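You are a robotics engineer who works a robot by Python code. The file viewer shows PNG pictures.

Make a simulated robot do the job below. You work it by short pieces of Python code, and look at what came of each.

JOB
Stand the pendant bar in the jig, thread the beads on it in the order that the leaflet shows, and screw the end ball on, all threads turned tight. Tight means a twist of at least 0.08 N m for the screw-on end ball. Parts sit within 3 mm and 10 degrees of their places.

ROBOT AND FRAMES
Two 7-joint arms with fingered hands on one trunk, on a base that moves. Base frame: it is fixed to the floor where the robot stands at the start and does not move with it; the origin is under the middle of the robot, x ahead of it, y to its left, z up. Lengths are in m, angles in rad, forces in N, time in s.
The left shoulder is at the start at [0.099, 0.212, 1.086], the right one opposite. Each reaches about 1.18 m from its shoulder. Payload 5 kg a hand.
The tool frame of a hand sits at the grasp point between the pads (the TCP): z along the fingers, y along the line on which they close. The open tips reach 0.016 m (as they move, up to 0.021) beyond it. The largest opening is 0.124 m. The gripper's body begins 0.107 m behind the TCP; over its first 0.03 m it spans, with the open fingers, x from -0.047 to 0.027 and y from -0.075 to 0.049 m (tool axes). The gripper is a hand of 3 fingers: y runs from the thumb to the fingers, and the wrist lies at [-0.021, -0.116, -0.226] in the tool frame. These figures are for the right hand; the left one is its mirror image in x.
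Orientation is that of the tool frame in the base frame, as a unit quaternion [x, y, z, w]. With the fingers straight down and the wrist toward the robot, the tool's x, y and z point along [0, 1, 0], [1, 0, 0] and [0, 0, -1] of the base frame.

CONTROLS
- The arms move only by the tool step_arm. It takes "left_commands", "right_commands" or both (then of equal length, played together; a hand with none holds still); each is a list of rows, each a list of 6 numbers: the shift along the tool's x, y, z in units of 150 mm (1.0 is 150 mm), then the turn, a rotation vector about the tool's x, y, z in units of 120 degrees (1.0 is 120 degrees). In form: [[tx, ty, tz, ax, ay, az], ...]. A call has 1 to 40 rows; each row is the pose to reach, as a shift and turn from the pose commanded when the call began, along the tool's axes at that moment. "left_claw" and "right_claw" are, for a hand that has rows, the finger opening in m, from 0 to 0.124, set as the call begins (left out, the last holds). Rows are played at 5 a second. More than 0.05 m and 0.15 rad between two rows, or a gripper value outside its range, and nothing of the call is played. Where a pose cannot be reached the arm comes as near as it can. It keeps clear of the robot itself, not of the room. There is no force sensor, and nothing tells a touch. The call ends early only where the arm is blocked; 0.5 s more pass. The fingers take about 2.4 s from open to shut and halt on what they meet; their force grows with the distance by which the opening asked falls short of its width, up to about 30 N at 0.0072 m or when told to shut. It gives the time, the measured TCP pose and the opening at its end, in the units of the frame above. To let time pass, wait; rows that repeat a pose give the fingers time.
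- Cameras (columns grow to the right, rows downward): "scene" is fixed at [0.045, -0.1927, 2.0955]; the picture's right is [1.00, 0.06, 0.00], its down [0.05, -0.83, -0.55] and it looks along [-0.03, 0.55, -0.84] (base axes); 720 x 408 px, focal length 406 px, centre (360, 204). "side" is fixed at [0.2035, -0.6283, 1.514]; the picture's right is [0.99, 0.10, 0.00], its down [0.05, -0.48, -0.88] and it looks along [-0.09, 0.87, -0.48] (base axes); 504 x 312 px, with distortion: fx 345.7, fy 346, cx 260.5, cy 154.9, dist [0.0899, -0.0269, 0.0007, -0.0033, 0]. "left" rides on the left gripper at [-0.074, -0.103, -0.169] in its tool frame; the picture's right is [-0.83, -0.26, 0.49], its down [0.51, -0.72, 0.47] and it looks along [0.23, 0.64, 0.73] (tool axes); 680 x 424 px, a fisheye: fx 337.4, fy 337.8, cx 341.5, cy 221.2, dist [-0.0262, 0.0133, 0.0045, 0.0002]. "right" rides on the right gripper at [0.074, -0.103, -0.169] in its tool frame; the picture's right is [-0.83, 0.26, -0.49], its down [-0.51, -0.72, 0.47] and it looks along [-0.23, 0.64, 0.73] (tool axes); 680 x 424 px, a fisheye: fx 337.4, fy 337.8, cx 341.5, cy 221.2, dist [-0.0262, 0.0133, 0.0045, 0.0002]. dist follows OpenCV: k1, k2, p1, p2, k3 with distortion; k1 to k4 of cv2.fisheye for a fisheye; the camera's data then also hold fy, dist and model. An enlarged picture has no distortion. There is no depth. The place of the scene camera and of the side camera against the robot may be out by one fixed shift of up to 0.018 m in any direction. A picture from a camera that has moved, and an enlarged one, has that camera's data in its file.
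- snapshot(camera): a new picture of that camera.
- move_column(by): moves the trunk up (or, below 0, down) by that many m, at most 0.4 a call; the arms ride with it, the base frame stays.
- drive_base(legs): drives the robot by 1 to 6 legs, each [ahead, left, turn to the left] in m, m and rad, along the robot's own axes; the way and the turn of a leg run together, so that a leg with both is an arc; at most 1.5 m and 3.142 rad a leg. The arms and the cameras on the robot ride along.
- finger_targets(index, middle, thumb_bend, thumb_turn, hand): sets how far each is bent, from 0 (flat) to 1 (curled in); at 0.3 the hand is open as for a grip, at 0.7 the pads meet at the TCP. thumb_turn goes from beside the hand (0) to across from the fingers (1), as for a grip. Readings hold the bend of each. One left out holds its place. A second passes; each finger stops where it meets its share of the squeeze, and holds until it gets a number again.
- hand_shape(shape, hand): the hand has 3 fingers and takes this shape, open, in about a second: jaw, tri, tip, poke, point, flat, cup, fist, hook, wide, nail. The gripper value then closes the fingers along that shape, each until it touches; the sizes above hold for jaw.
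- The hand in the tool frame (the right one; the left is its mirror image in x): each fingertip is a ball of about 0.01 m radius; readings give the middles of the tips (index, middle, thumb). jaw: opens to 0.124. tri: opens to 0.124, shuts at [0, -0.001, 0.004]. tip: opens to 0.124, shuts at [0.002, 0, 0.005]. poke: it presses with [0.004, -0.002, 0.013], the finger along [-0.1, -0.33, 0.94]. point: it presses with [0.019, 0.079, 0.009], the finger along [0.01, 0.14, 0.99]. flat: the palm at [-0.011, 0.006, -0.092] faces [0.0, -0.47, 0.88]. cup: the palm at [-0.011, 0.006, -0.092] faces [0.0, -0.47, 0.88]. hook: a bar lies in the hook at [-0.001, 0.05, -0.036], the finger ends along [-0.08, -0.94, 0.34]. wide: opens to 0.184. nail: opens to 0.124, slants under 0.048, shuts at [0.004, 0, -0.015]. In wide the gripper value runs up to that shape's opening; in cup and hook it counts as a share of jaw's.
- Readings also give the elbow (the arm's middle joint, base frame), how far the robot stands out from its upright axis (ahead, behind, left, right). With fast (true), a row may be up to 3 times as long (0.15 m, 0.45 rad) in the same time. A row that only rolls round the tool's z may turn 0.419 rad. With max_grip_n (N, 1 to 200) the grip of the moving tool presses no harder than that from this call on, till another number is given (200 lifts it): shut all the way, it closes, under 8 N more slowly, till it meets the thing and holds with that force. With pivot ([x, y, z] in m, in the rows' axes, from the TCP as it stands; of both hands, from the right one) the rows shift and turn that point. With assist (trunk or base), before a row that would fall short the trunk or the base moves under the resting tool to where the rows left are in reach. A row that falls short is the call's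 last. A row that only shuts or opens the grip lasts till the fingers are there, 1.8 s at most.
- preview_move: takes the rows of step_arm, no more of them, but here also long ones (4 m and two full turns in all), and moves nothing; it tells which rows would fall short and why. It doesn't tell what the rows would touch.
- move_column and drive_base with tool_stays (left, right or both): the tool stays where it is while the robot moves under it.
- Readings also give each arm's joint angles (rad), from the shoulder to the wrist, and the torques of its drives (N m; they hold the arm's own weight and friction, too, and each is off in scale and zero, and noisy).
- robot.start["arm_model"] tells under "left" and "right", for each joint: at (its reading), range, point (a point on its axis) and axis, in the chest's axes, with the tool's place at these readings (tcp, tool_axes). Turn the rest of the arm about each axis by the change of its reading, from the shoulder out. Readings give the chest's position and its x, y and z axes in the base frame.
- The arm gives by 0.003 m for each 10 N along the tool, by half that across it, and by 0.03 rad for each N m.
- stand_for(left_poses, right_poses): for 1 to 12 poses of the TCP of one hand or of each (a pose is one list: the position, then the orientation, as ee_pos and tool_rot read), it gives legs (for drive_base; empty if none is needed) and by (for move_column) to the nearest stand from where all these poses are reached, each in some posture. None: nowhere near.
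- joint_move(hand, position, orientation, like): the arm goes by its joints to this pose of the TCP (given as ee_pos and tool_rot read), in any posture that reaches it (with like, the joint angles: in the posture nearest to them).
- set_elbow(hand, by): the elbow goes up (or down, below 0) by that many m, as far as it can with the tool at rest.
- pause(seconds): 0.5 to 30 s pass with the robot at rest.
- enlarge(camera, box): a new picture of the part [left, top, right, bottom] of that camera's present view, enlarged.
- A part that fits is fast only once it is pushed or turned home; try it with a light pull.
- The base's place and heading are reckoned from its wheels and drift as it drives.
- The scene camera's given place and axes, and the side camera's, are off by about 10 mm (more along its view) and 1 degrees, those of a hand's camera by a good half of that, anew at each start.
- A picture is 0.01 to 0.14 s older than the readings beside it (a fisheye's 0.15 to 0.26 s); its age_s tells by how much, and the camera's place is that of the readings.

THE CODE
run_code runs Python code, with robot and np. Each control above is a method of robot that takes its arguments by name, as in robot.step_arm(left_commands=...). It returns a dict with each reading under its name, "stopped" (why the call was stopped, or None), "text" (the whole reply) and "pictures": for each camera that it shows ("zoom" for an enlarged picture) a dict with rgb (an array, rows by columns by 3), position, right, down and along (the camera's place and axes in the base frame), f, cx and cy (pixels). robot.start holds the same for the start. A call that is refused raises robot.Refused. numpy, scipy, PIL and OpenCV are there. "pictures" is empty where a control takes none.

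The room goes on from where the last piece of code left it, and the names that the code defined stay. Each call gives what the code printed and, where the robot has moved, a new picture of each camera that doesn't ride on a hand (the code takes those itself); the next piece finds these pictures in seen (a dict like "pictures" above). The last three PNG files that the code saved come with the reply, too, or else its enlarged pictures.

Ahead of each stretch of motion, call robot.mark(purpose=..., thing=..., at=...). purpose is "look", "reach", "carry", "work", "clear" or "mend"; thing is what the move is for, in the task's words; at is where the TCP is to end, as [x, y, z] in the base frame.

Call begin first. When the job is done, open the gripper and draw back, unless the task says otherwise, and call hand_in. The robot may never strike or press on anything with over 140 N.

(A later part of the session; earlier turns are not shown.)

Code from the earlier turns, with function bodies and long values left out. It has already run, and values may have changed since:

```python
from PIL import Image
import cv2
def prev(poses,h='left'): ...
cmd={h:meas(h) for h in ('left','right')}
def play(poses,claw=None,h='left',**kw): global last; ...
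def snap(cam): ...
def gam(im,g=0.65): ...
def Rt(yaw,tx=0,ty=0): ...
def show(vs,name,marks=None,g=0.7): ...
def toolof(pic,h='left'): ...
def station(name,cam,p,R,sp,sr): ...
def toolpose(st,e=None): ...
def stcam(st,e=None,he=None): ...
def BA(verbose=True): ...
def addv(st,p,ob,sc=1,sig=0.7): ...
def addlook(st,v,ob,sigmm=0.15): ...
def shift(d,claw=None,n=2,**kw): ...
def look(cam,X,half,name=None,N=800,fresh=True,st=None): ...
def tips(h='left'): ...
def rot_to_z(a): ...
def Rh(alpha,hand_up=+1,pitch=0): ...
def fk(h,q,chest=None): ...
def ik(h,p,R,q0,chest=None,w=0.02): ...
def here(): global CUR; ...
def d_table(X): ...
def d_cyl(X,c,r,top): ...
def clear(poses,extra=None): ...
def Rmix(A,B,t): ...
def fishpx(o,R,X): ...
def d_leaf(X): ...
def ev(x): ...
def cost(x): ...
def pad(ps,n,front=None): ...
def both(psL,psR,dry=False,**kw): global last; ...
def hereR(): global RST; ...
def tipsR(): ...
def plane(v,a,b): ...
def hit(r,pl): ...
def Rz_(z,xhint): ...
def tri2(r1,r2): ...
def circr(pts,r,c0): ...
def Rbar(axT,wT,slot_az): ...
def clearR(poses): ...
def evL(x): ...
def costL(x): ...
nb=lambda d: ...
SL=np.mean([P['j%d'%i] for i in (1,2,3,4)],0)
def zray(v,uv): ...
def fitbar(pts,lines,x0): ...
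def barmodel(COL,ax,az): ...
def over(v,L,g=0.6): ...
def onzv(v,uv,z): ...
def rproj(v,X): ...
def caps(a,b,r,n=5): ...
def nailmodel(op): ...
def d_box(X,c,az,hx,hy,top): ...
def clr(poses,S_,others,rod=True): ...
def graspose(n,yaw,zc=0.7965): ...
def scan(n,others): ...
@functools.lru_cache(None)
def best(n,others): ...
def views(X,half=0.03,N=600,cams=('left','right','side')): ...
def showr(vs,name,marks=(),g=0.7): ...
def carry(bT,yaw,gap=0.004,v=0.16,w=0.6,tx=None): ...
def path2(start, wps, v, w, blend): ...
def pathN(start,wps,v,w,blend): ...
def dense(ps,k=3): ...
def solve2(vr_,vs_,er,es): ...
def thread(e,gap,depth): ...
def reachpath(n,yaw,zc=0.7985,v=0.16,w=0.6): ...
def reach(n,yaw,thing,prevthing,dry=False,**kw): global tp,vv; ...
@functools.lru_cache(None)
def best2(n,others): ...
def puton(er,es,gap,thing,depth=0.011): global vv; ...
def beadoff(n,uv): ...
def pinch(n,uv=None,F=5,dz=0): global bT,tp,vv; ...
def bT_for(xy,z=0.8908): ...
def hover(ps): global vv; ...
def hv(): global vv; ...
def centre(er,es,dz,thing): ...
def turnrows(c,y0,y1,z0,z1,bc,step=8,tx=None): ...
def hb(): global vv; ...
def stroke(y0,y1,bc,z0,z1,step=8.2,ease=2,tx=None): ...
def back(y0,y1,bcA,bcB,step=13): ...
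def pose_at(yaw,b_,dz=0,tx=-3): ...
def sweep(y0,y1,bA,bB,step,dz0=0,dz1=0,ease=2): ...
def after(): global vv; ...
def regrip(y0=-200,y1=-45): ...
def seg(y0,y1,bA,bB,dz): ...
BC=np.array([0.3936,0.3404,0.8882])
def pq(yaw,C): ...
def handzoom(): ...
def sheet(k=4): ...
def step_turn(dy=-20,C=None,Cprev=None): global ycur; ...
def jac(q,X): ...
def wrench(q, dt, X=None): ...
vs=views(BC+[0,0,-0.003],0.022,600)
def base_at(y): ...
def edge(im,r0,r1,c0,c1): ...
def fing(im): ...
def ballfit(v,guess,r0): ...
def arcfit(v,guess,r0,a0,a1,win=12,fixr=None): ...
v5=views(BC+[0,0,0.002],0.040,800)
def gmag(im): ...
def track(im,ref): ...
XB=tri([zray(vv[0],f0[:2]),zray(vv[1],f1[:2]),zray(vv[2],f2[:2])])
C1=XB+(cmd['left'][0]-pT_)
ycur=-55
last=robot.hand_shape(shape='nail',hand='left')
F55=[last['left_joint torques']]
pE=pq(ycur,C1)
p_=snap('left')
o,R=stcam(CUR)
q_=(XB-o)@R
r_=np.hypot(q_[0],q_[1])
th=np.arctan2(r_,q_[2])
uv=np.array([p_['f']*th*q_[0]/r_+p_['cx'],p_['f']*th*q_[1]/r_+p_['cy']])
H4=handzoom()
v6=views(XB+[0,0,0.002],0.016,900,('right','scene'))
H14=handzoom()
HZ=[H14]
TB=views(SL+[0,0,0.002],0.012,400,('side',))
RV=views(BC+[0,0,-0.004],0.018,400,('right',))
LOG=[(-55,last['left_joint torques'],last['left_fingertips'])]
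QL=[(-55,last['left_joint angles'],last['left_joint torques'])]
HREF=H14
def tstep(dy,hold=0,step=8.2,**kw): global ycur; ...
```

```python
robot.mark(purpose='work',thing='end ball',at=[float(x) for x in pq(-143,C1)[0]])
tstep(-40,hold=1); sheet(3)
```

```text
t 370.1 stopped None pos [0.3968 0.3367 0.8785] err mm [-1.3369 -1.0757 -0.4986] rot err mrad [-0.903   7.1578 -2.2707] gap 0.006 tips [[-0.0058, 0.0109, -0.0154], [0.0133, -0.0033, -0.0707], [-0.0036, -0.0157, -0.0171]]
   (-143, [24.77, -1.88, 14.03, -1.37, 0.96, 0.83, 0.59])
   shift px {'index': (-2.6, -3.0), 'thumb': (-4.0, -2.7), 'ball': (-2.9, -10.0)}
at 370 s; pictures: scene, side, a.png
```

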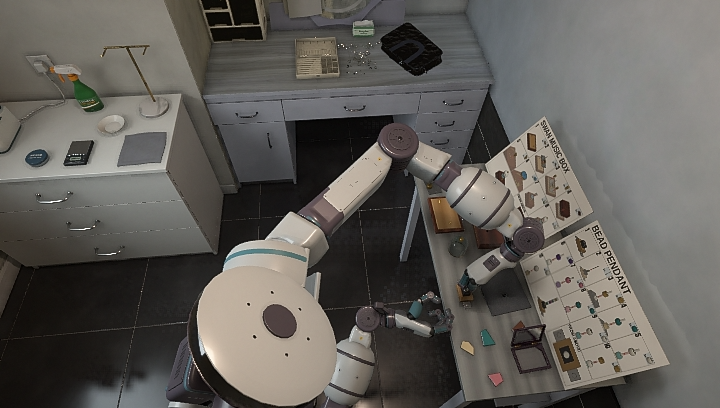

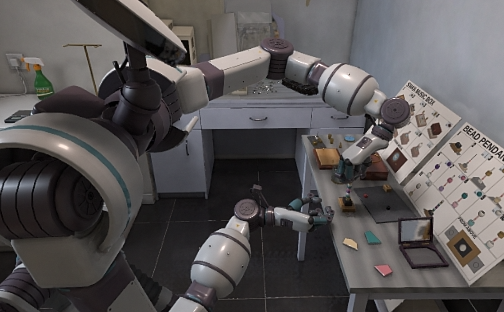

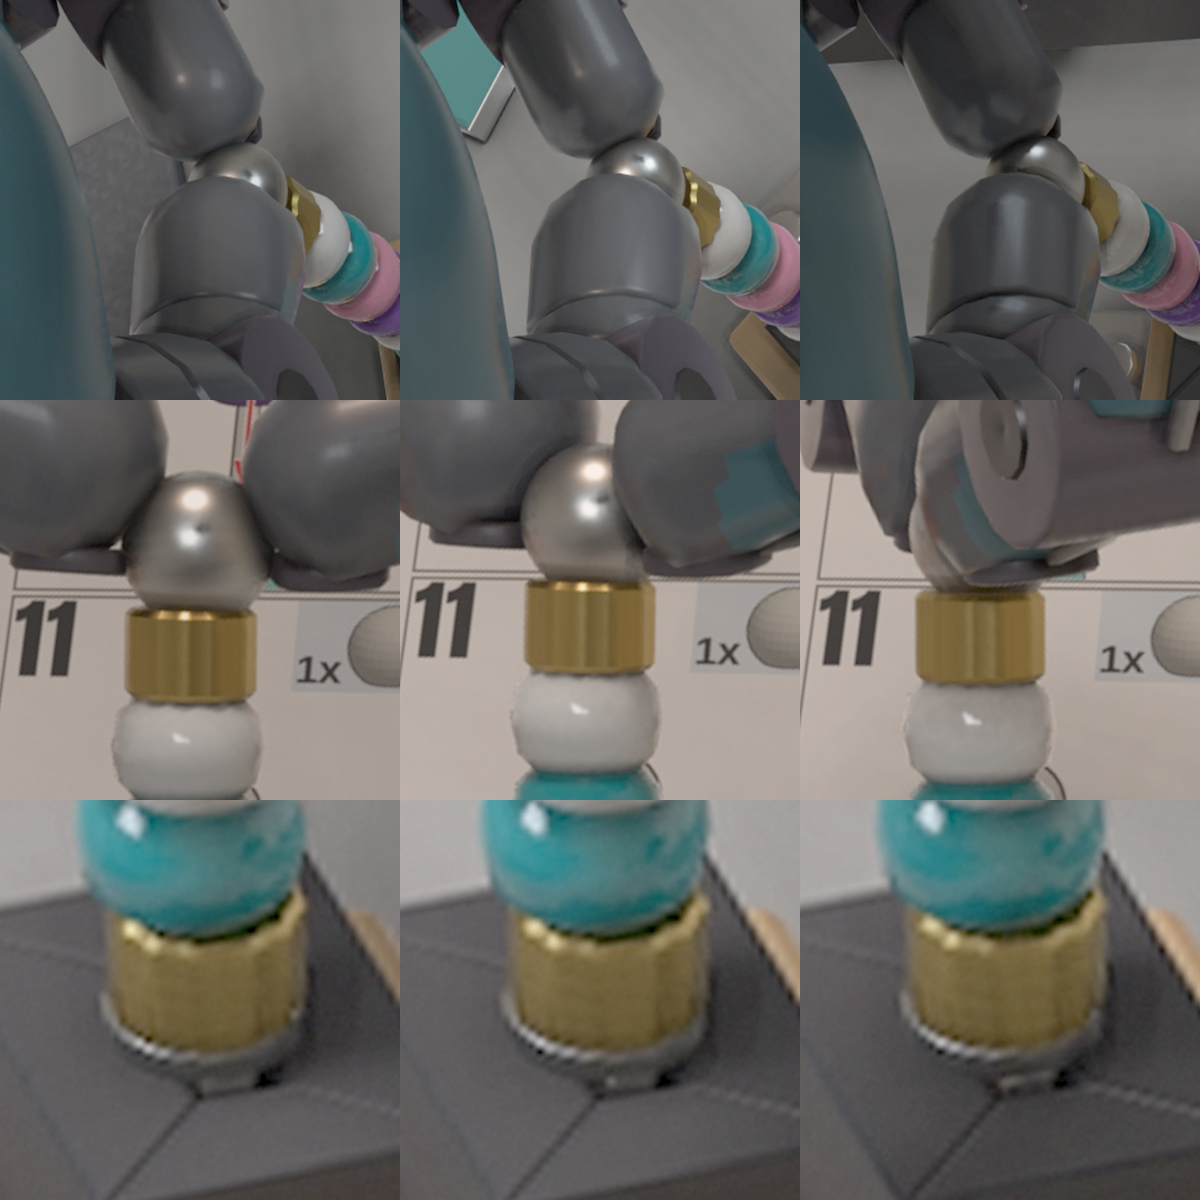

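```python
robot.mark(purpose='work',thing='end ball',at=[float(x) for x in pq(-197,C1)[0]])
print(prev([pq(y,C1) for y in (-160,-180,-197)])['text'].split('\n')[0])
tstep(-30)
tr=track(HZ[-1],HREF)
if tr['thumb'][0]-tr['index'][0]<6: tstep(-24,hold=1)
sheet(3)
```

```text
every row is in reach
t 371.5 stopped None pos [0.3934 0.3371 0.8798] err mm [-2.4884 -0.4372  0.8014] rot err mrad [-4.4921  3.9742  2.3118] gap 0.0055 tips [[-0.0058, 0.0109, -0.0154], [0.0133, -0.0033, -0.0707], [-0.0036, -0.0157, -0.0171]]
   (-173, [27.2, -2.72, 14.52, -1.24, 0.8, 1.02, 0.56])
   shift px {'index': (-1.1, -1.7), 'thumb': (-3.7, -4.1), 'ball': (0.0, -8.2)}
t 372.5 stopped None pos [0.3927 0.3361 0.8808] err mm [-1.4921 -2.0865  1.8014] rot err mrad [-4.7593  6.4319 -4.2911] gap 0.0051 tips [[-0.0048, 0.0115, -0.0141], [0.0133, -0.0033, -0.0707], [-0.0036, -0.0157, -0.0171]]
   (-197, [27.09, -2.76, 15.27, -2.39, 0.63, 1.25, 0.59])
   shift px {'index': (-1.1, -0.6), 'thumb': (-3.0, -5.1), 'ball': (1.4, -8.0)}
at 373 s; pictures: scene, side, a.png
```

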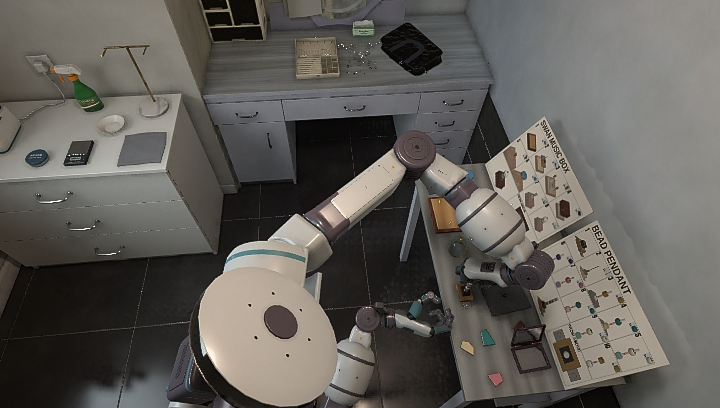

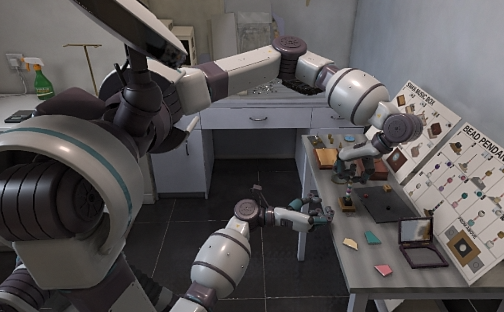

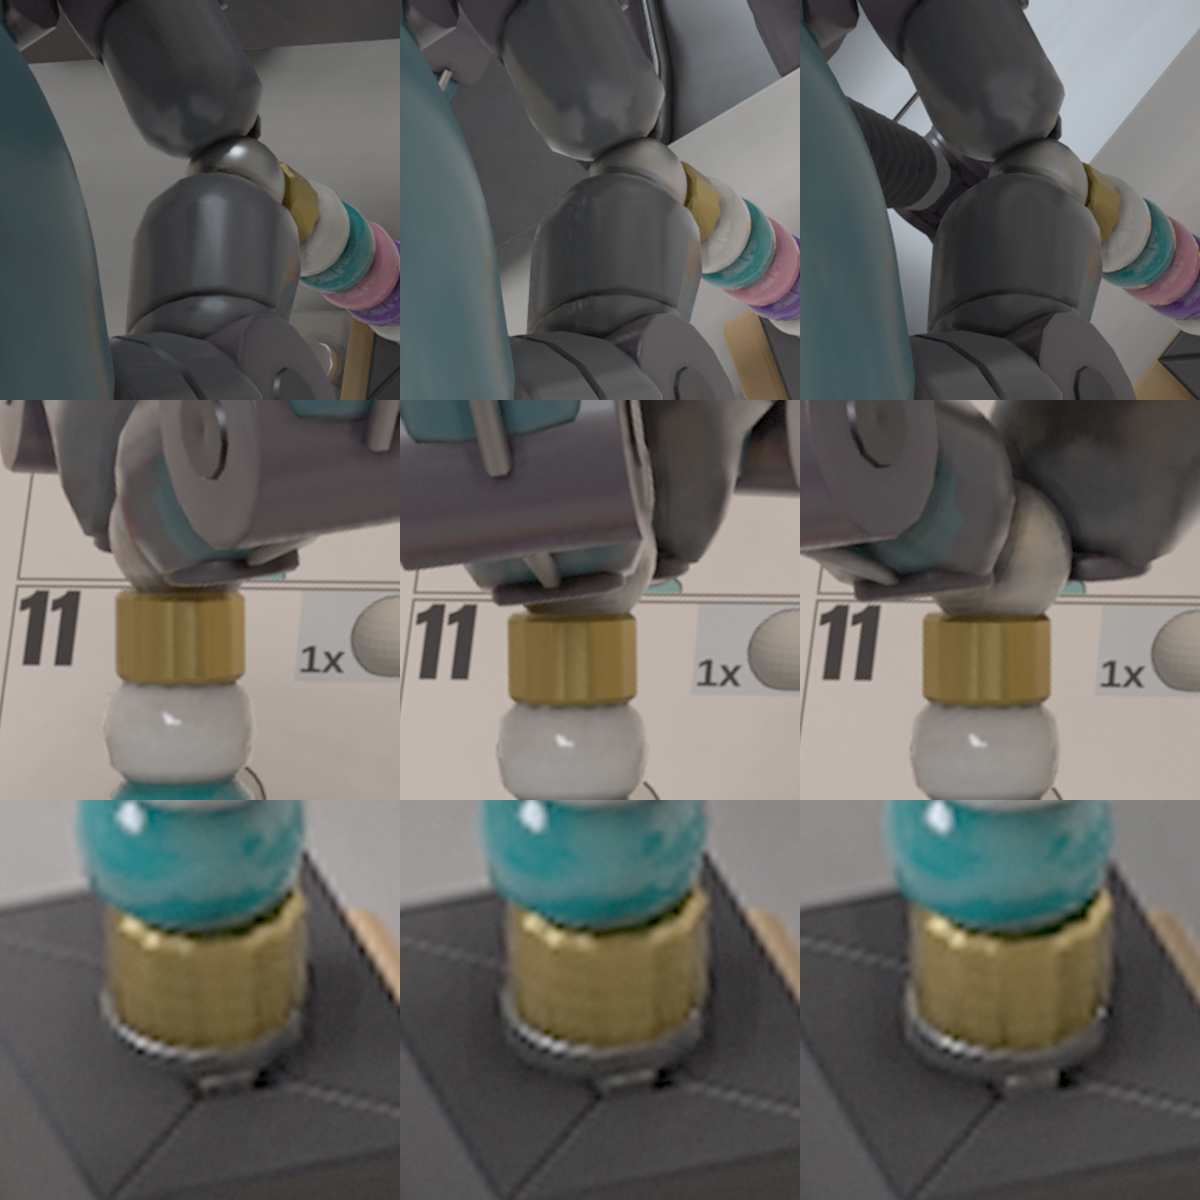

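```python
def swing(y0,y1,step=8.2,ease=2):
    n=int(np.ceil(abs(y1-y0)/step))+ease; w_=np.ones(n)
    for k in range(ease): w_[k]=w_[-1-k]=(k+1)/(ease+1)
    return [pq(y0+(y1-y0)*t,C1) for t in np.cumsum(w_)/w_.sum()]
R14=v6[0]
ps=swing(-197,-47)
t=prev(ps)['text']; print(len(ps),t.split('\n')[0])
if 'every row' in t:
    robot.mark(purpose='reach',thing='end ball',at=[float(x) for x in ps[-1][0]])
    play([cmd['left']],claw=0.022); print(last['left_joint torques'])
    play(ps+[ps[-1]]*2); ycur=-47; print(last['left_joint torques'])
    pT_,RT_=here()
    vv=views(XB,0.024,640); tp=tips(); showr(vv,'a.png',[tp[0],tp[2]])
    v6=views(XB+[0,0,0.002],0.016,900,('right',)); showr([R14,v6[0]],'b.png',[],g=0.55)
```

```text
21 every row is in reach
t 374.0 stopped None pos [0.3926 0.3361 0.8808] err mm [-1.5921 -2.0865  1.8014] rot err mrad [-4.7603  6.4332 -1.4936] gap 0.022 tips [[-0.0049, 0.0212, -0.0133], [0.0138, -0.0043, -0.0575], [-0.0032, -0.0216, -0.017]]
[27.65, -1.89, 14.75, -1.5, 0.64, 1.41, 0.58]
t 378.7 stopped None pos [0.3997 0.3418 0.88  ] err mm [-0.7577 -2.0389  1.0014] rot err mrad [ 0.      0.     -3.2205] gap 0.022 tips [[-0.0049, 0.0212, -0.0133], [0.0129, -0.0041, -0.0572], [-0.0032, -0.0216, -0.017]]
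[17.25, -5.39, 16.33, -0.23, 0.59, -0.73, 0.5]
L110 tool at [0.3988 0.3428 0.8795] read-cmd [-1.4113 -1.5184  0.638 ]
at 379 s; pictures: scene, side, a.png, b.png
```

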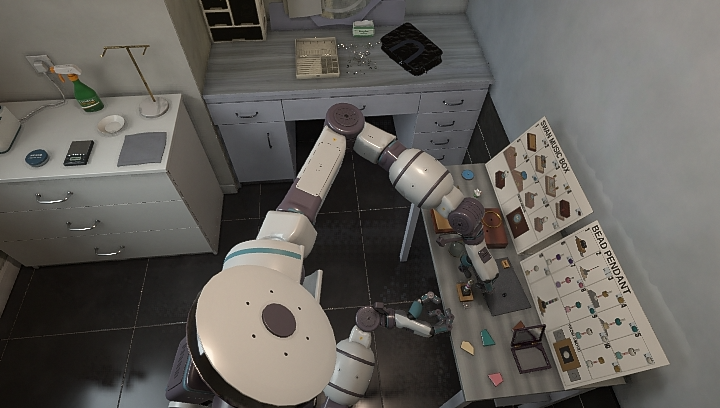

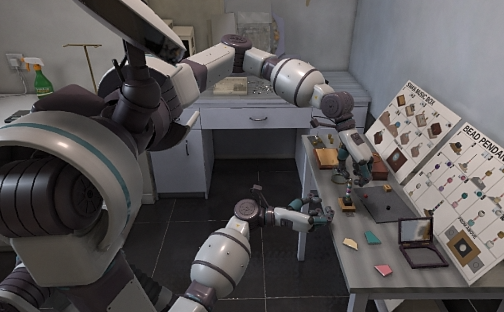

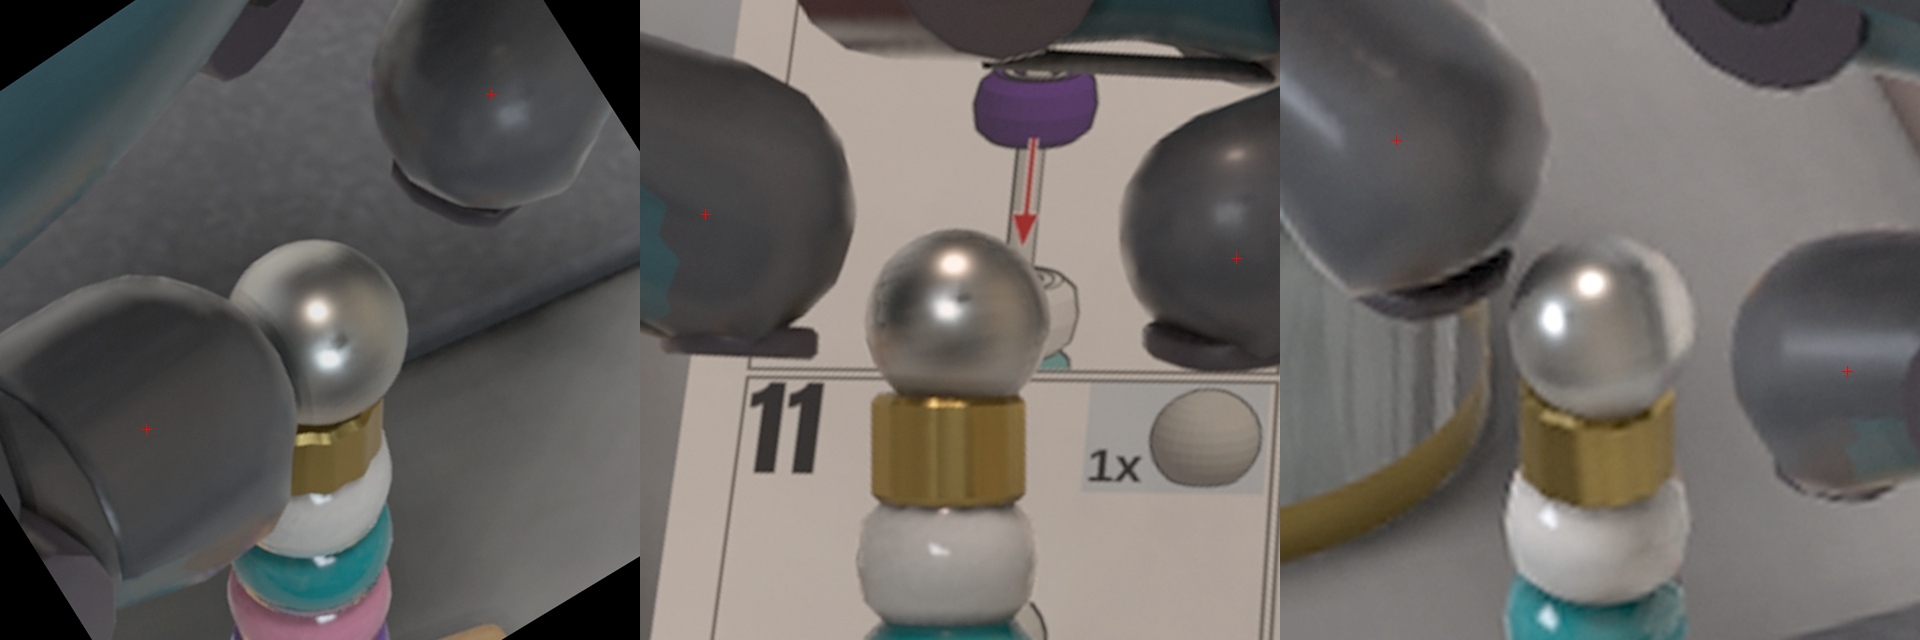

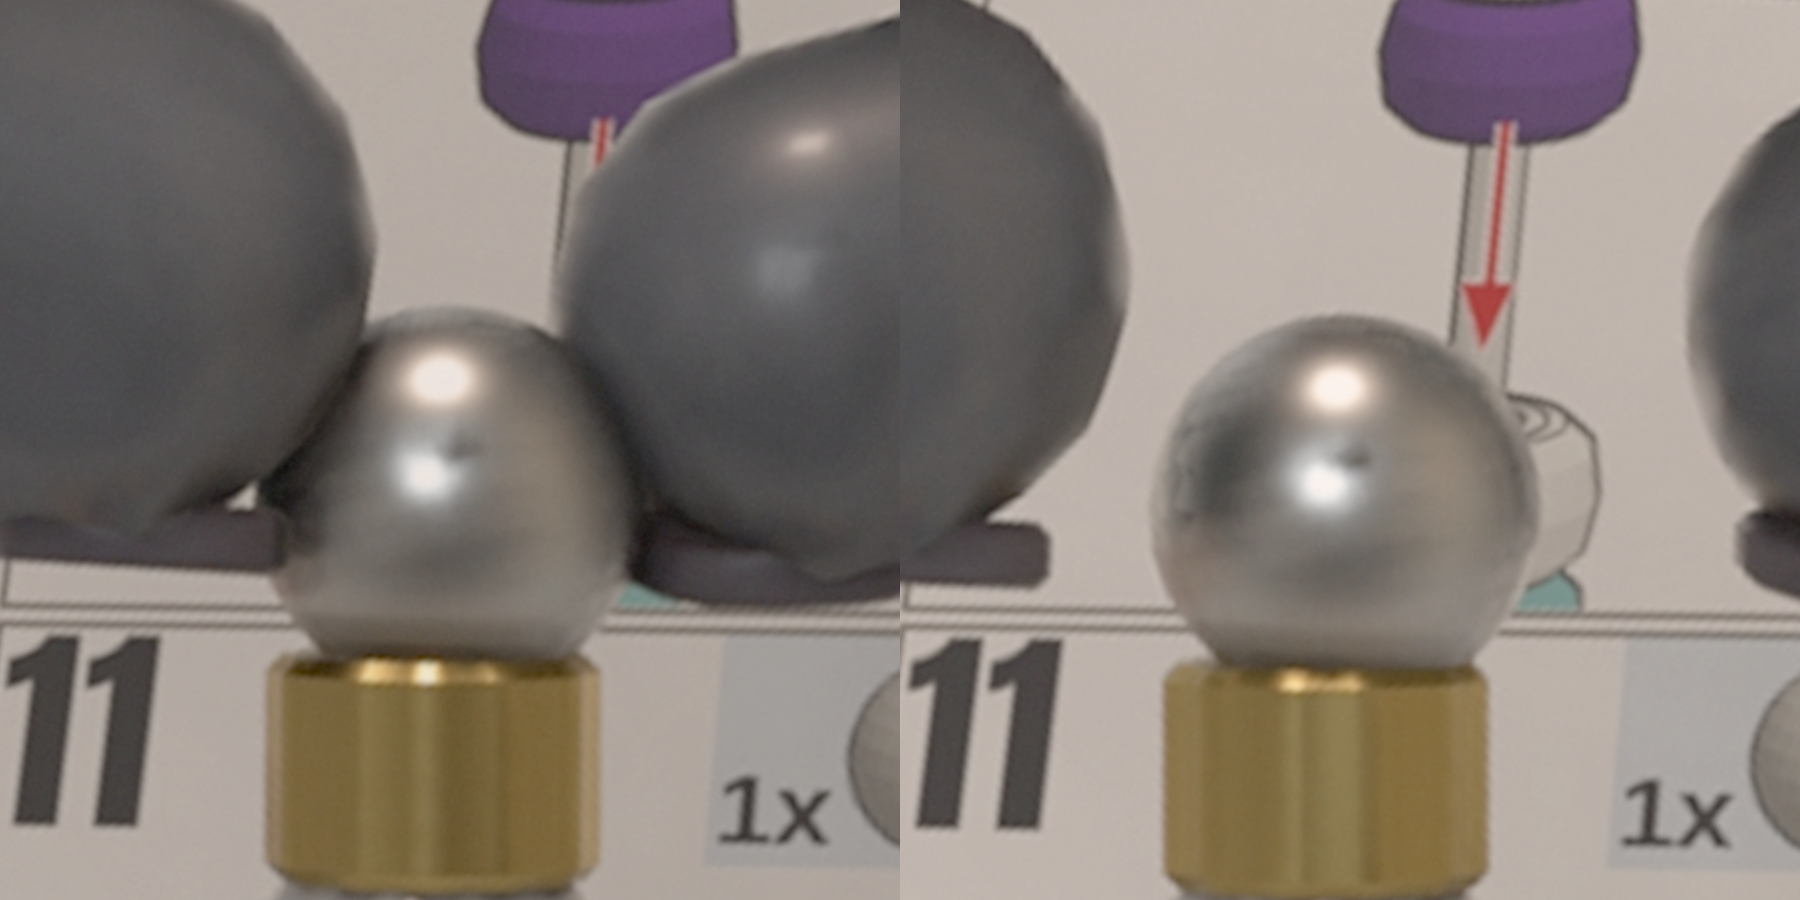

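```python
def avgview(cam,X,half,N,n=6):
    A=[views(X,half,N,(cam,))[0] for k in range(n)]
    print(cam,'grain diff',np.abs(A[0]['rgb'].astype(float)-A[1]['rgb']).mean())
    v=dict(A[0]); v['f32']=np.mean([a['rgb'].astype(np.float32) for a in A],0); return v
def hp(img,s1=1.5,s2=9,k=14):
    g=np.log(img.astype(np.float32).mean(2)+8); h=cv2.GaussianBlur(g,(0,0),s1)-cv2.GaussianBlur(g,(0,0),s2)
    return np.clip(128+128*k*h,0,255).astype(np.uint8)
XB2=XB.copy()
AV={c:avgview(c,XB2,0.009,600) for c in ('left','right','side')}
Image.fromarray(np.vstack([np.hstack([gam(AV[c]['f32'].astype(np.uint8),0.7) for c in AV]),np.hstack([np.dstack([hp(AV[c]['f32'],2,12,10)]*3) for c in AV])])).save('a.png')
def crop(v,c,r,N=600):
    s=N/(2*r); M=np.float32([[s,0,N/2-s*c[0]],[0,s,N/2-s*c[1]]]); return cv2.warpAffine(v['rgb'],M,(N,N),flags=cv2.INTER_CUBIC)
old=[crop(vs[1],(284.7,264),122.7),crop(v5[1],(393.5,414.4),90),crop(v6[0],(445,507),253)]
Image.fromarray(np.vstack([np.hstack([gam(o,0.7) for o in old]),np.hstack([np.dstack([hp(o,2,12,10)]*3) for o in old])])).save('b.png')
```

```text
left grain diff 0.8142138888888889
right grain diff 1.9386046296296295
side grain diff 0.8116212962962963
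at 379 s; pictures: a.png, b.png
```

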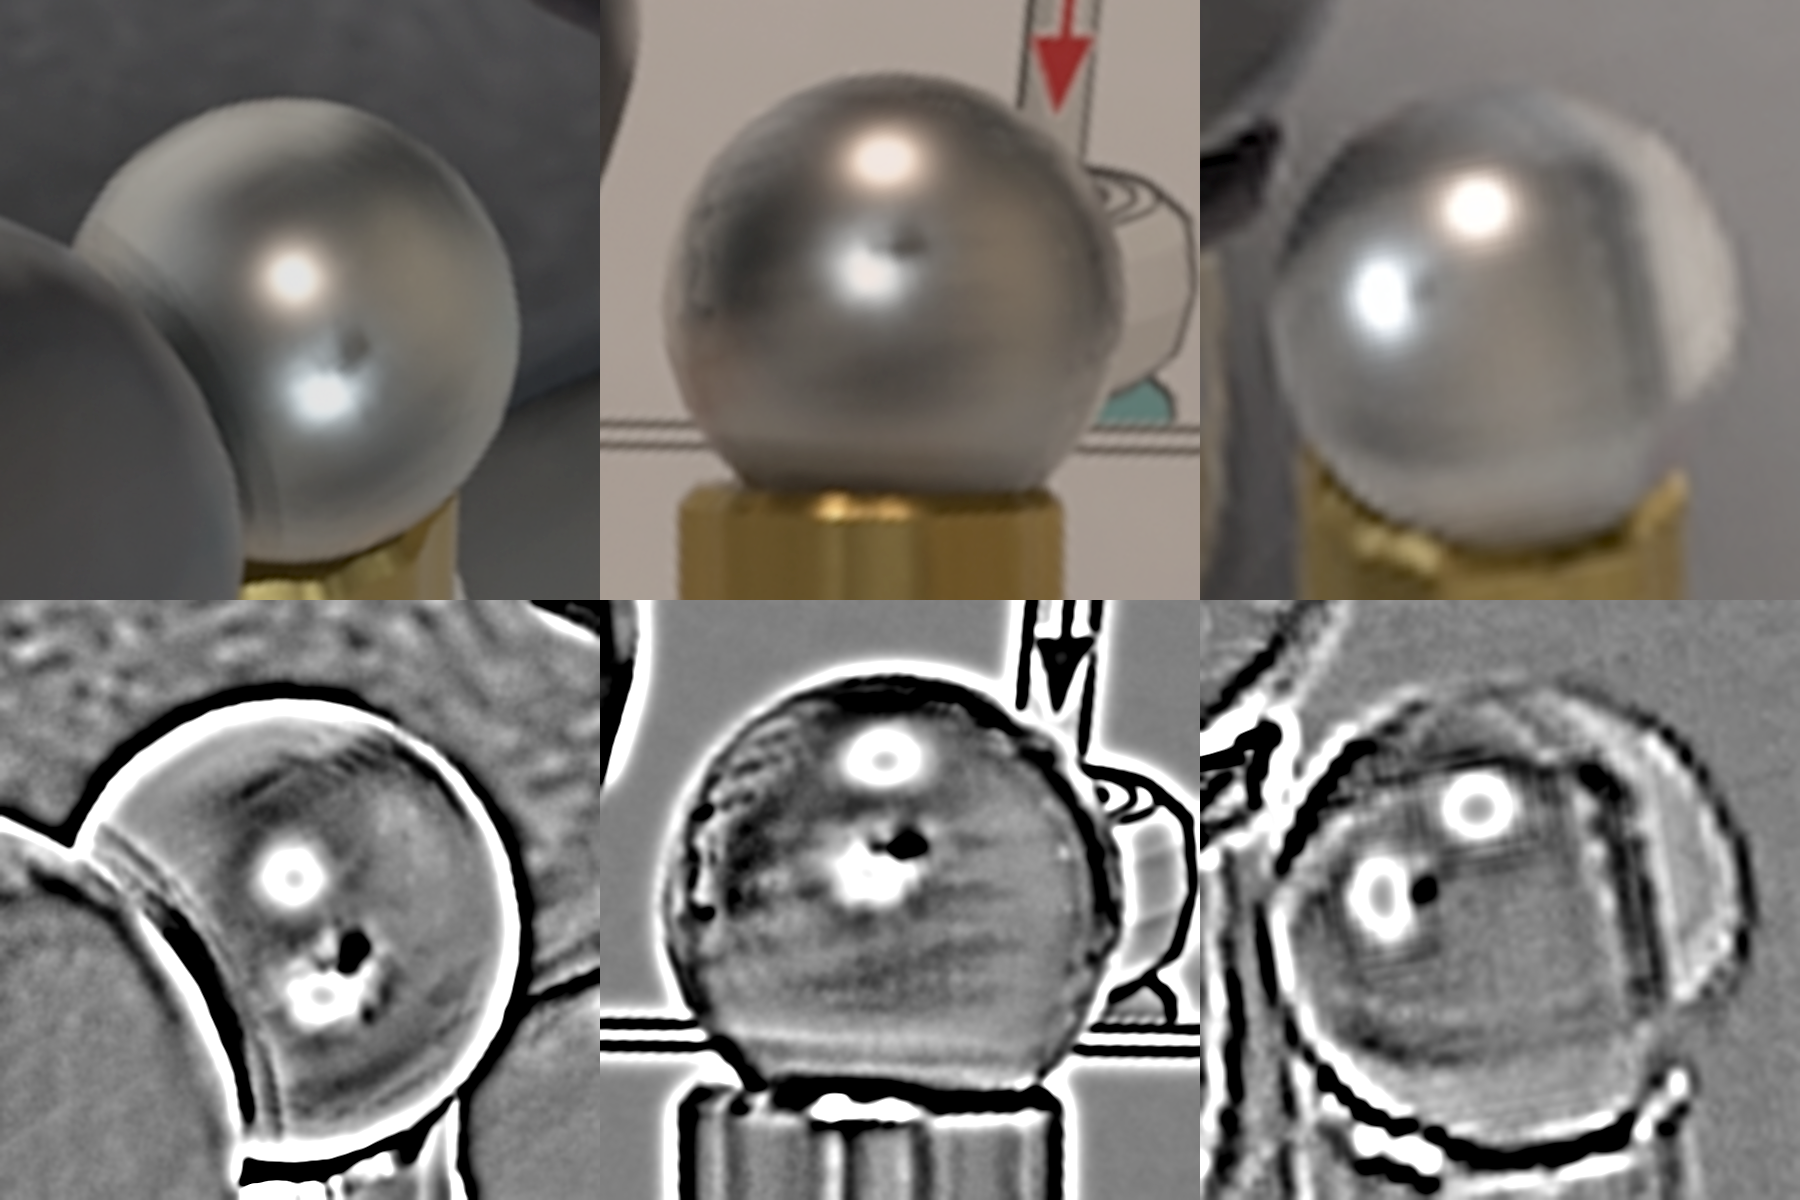

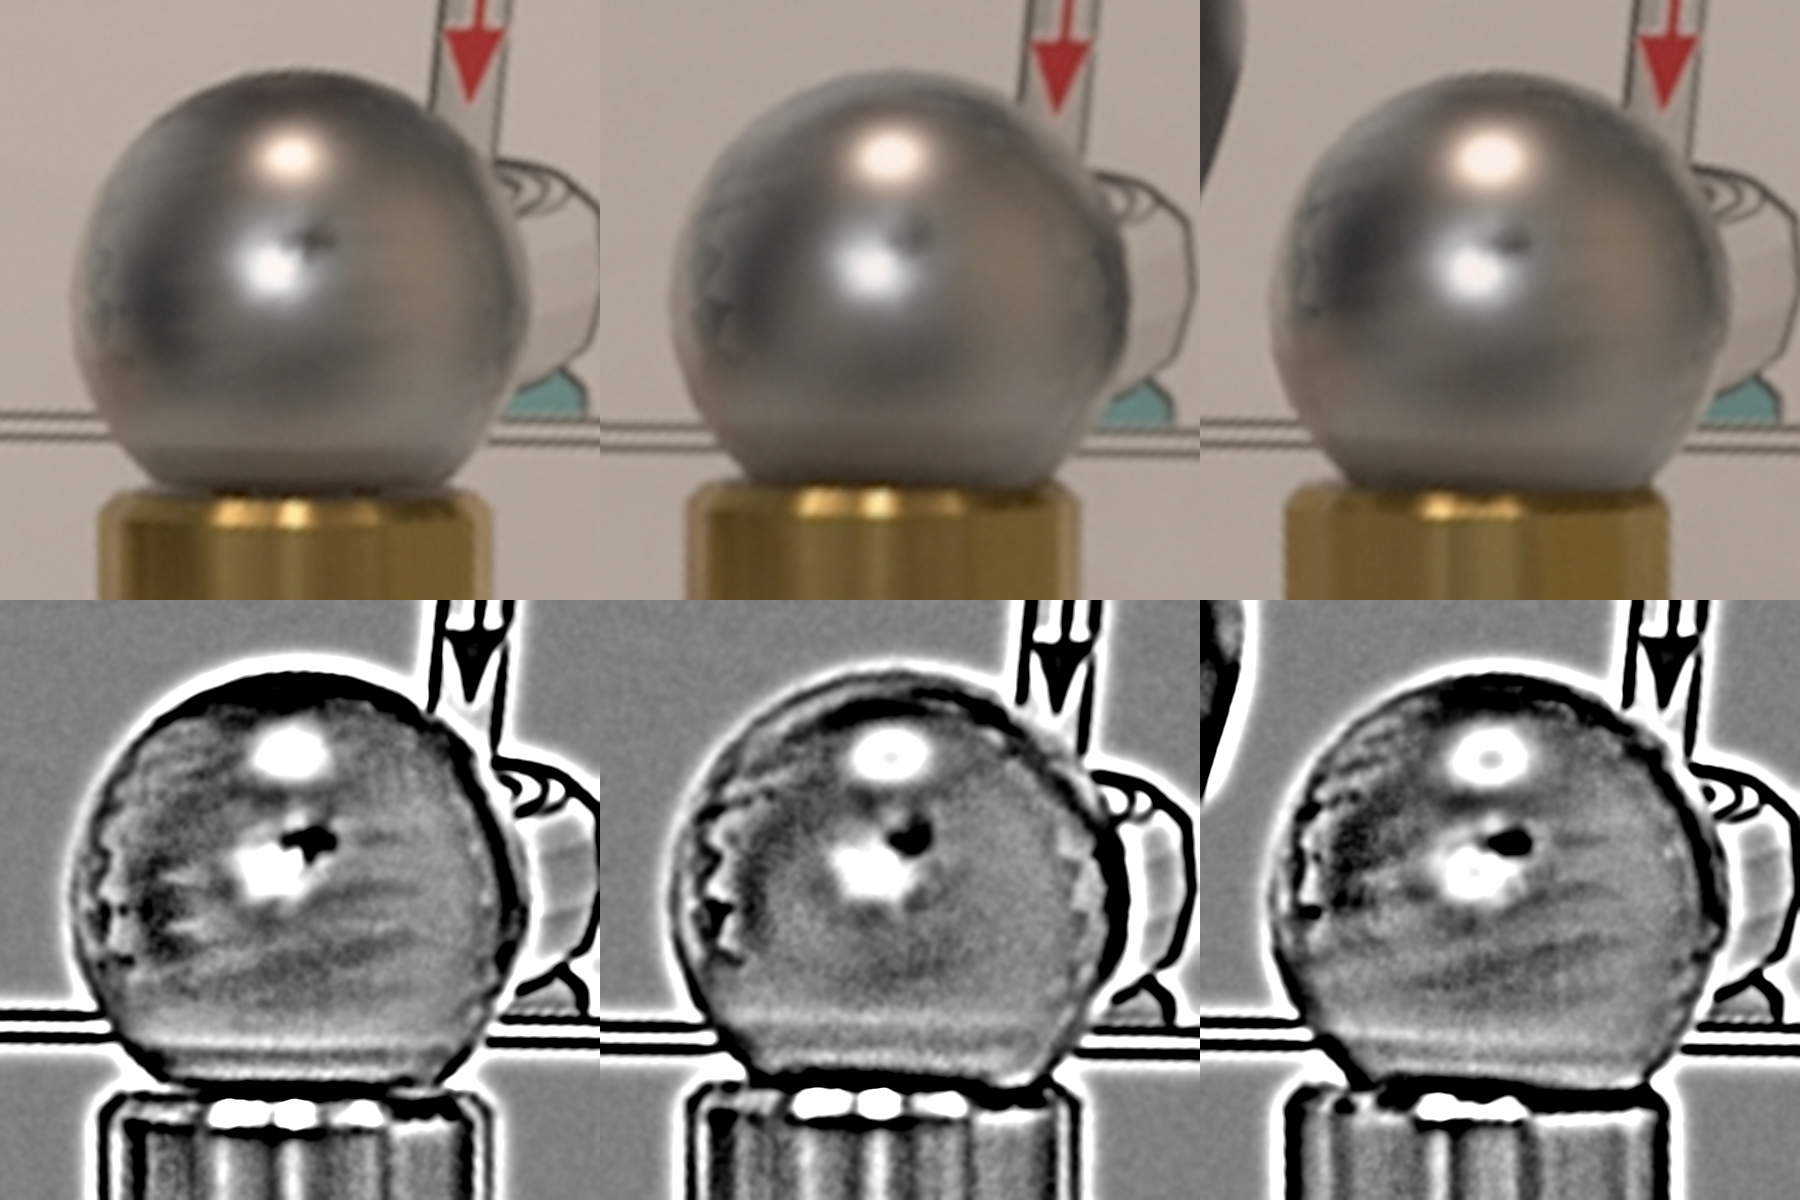

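```python
AV0=AV
robot.mark(purpose='work',thing='end ball',at=[float(x) for x in pq(-77,C1)[0]])
play([cmd['left']]*2,claw=0.0,max_grip_n=6); print(last['left_joint torques'])
play([cmd['left']]*3,claw=0.0,max_grip_n=15); print(last['left_joint torques'])
here(); H15=handzoom(); print(track(H15,H14))
v6=views(XB+[0,0,0.002],0.016,900,('right',)); showr([R14,v6[0]],'b.png',[],g=0.55)
Image.fromarray(np.hstack([gam(H14,0.55),gam(H15,0.55)])).save('a.png')
```

```text
t 380.4 stopped None pos [0.3996 0.3418 0.8803] err mm [-0.8577 -2.0389  1.3014] rot err mrad [-1.8608 -0.733  -3.2205] gap 0.0061 tips [[-0.0058, 0.0105, -0.0144], [0.0126, -0.005, -0.066], [-0.0032, -0.0157, -0.0162]]
[16.74, -5.02, 15.63, -0.03, 0.59, -0.59, 0.61]
t 381.4 stopped None pos [0.3989 0.3425 0.8804] err mm [-1.5577 -1.3389  1.4014] rot err mrad [-1.8608 -0.733  -3.2205] gap 0.0045 tips [[-0.006, 0.0107, -0.0137], [0.0125, -0.0037, -0.0692], [-0.0031, -0.0164, -0.016]]
[16.87, -5.13, 15.66, 0.6, 0.4, -0.56, 0.52]
L111 tool at [0.3985 0.3427 0.8798] read-cmd [-1.8339 -1.7707  1.3622]
{'index': (-5.1, 5.6), 'thumb': (-6.8, 11.1), 'ball': (-8.8, 8.5)}
at 381 s; pictures: scene, side, b.png, a.png
```

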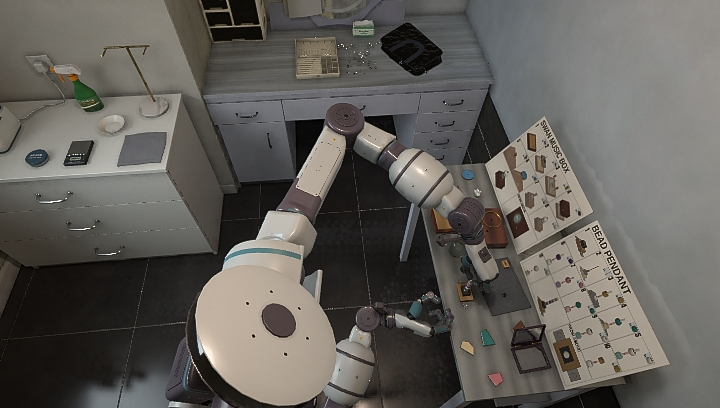

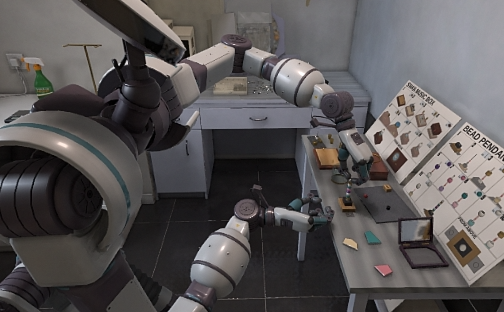

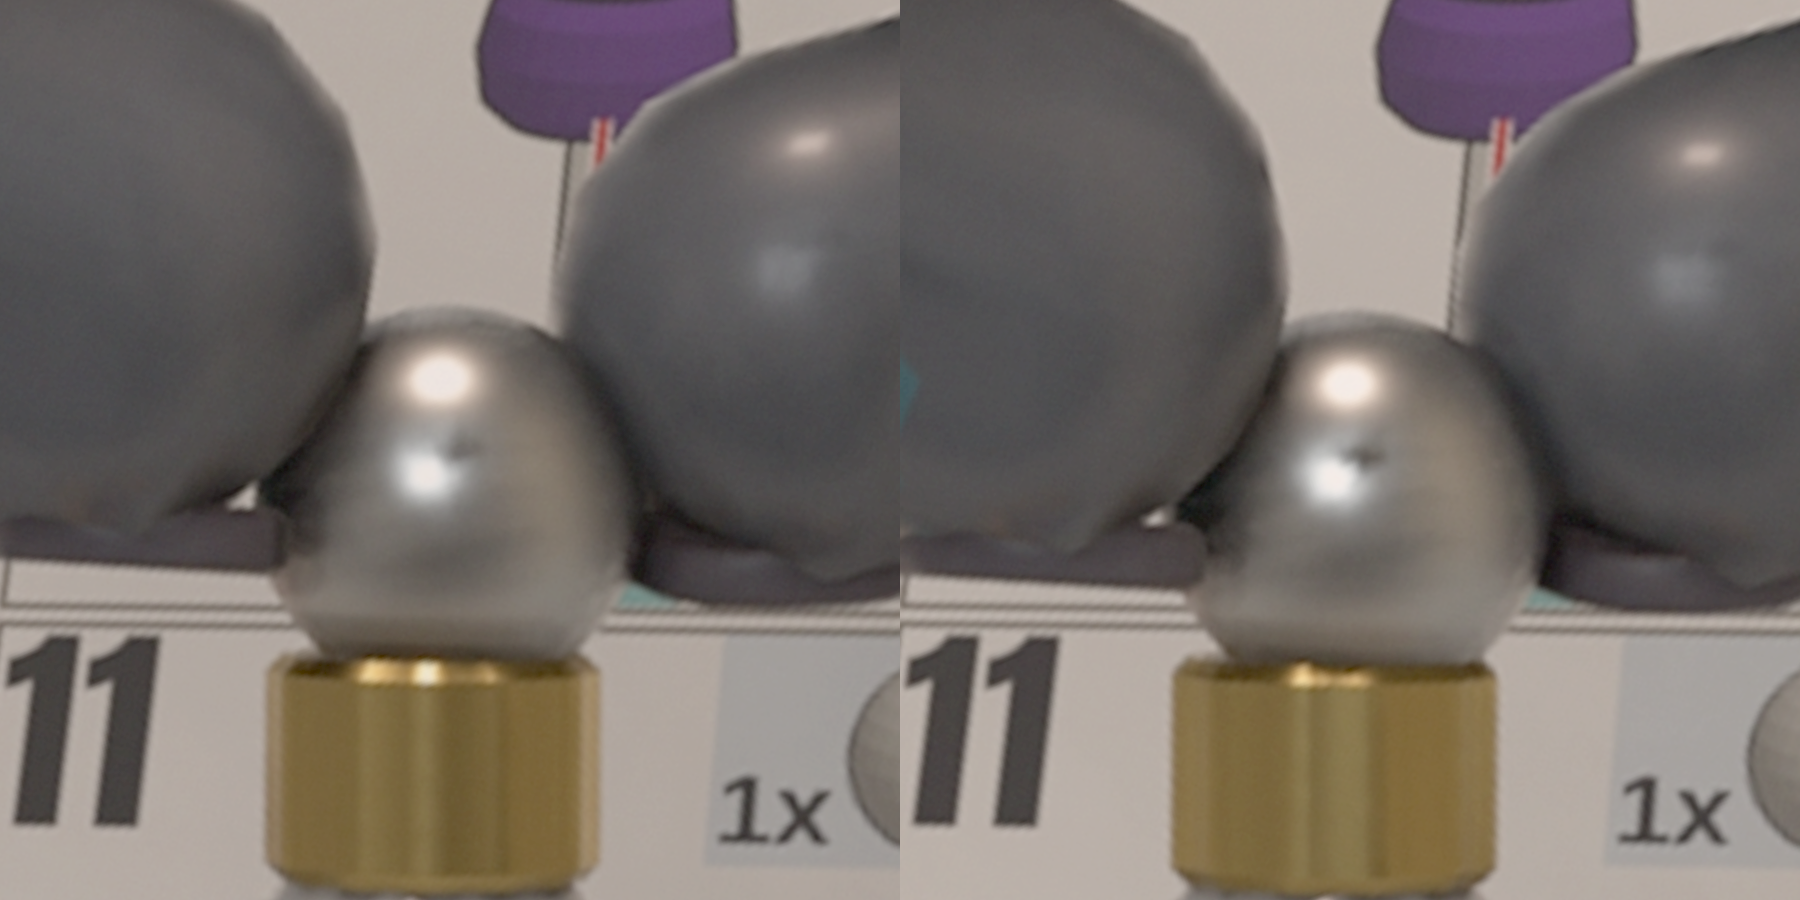

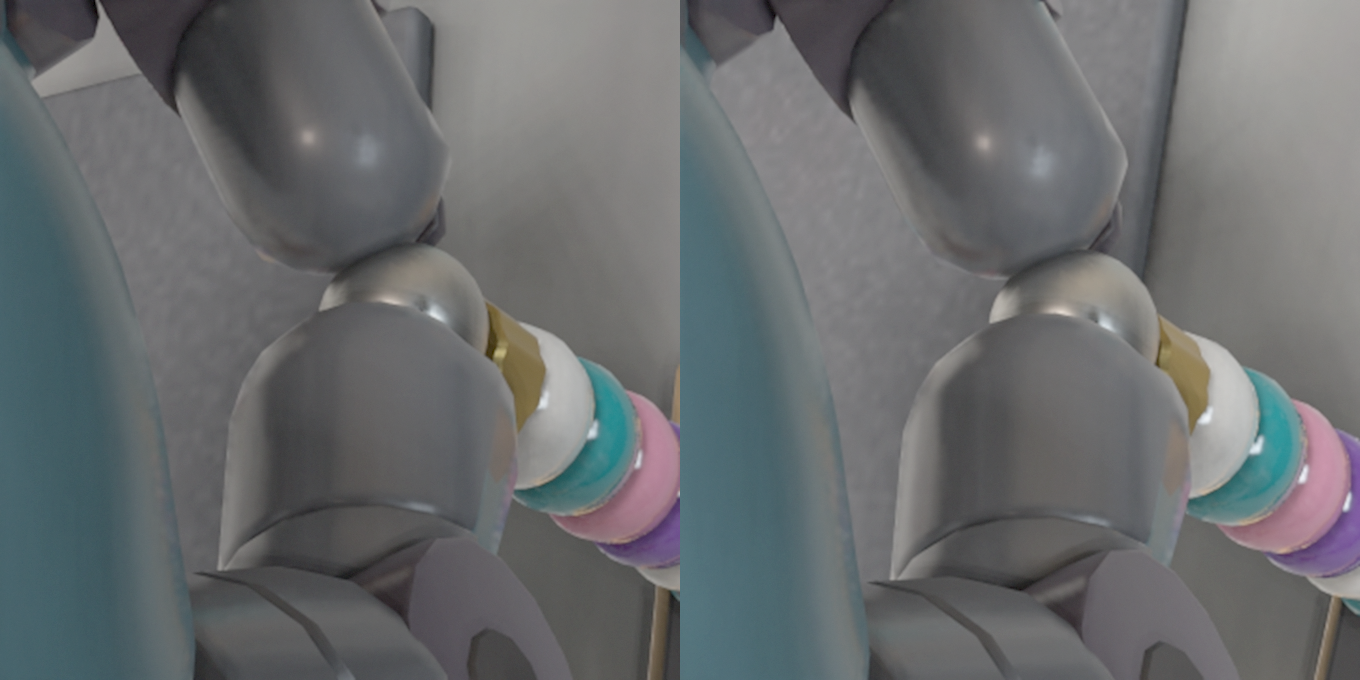

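```python
HREF=H15; HZ=[H15]; TB=views(SL+[0,0,0.002],0.012,400,('side',)); RV=views(BC+[0,0,-0.004],0.018,400,('right',))
TEX=[(ycur,avgview('right',XB,0.009,600))]
tstep(-32,hold=1); sheet(2)
TEX.append((ycur,avgview('right',XB,0.009,600)))
def texshow(k=3):
    Image.fromarray(np.hstack([np.dstack([hp(v['f32'],2,12,12)]*3) for y,v in TEX[-k:]])).save('b.png')
texshow()
```

```text
right grain diff 6.977821296296296
t 382.6 stopped None pos [0.3997 0.3388 0.8799] err mm [-1.2194 -2.6756  0.9014] rot err mrad [-5.395  -6.5446 -3.7886] gap 0.0045 tips [[-0.006, 0.0107, -0.0137], [0.0137, -0.002, -0.0708], [-0.0033, -0.0151, -0.0172]]
   (-79, [18.44, -4.47, 13.94, -0.83, 0.92, -0.04, 0.57])
   shift px {'index': (1.9, -0.5), 'thumb': (8.6, -9.6), 'ball': (7.4, -7.5)}
right grain diff 1.0235444444444444
at 383 s; pictures: scene, side, a.png, b.png
```

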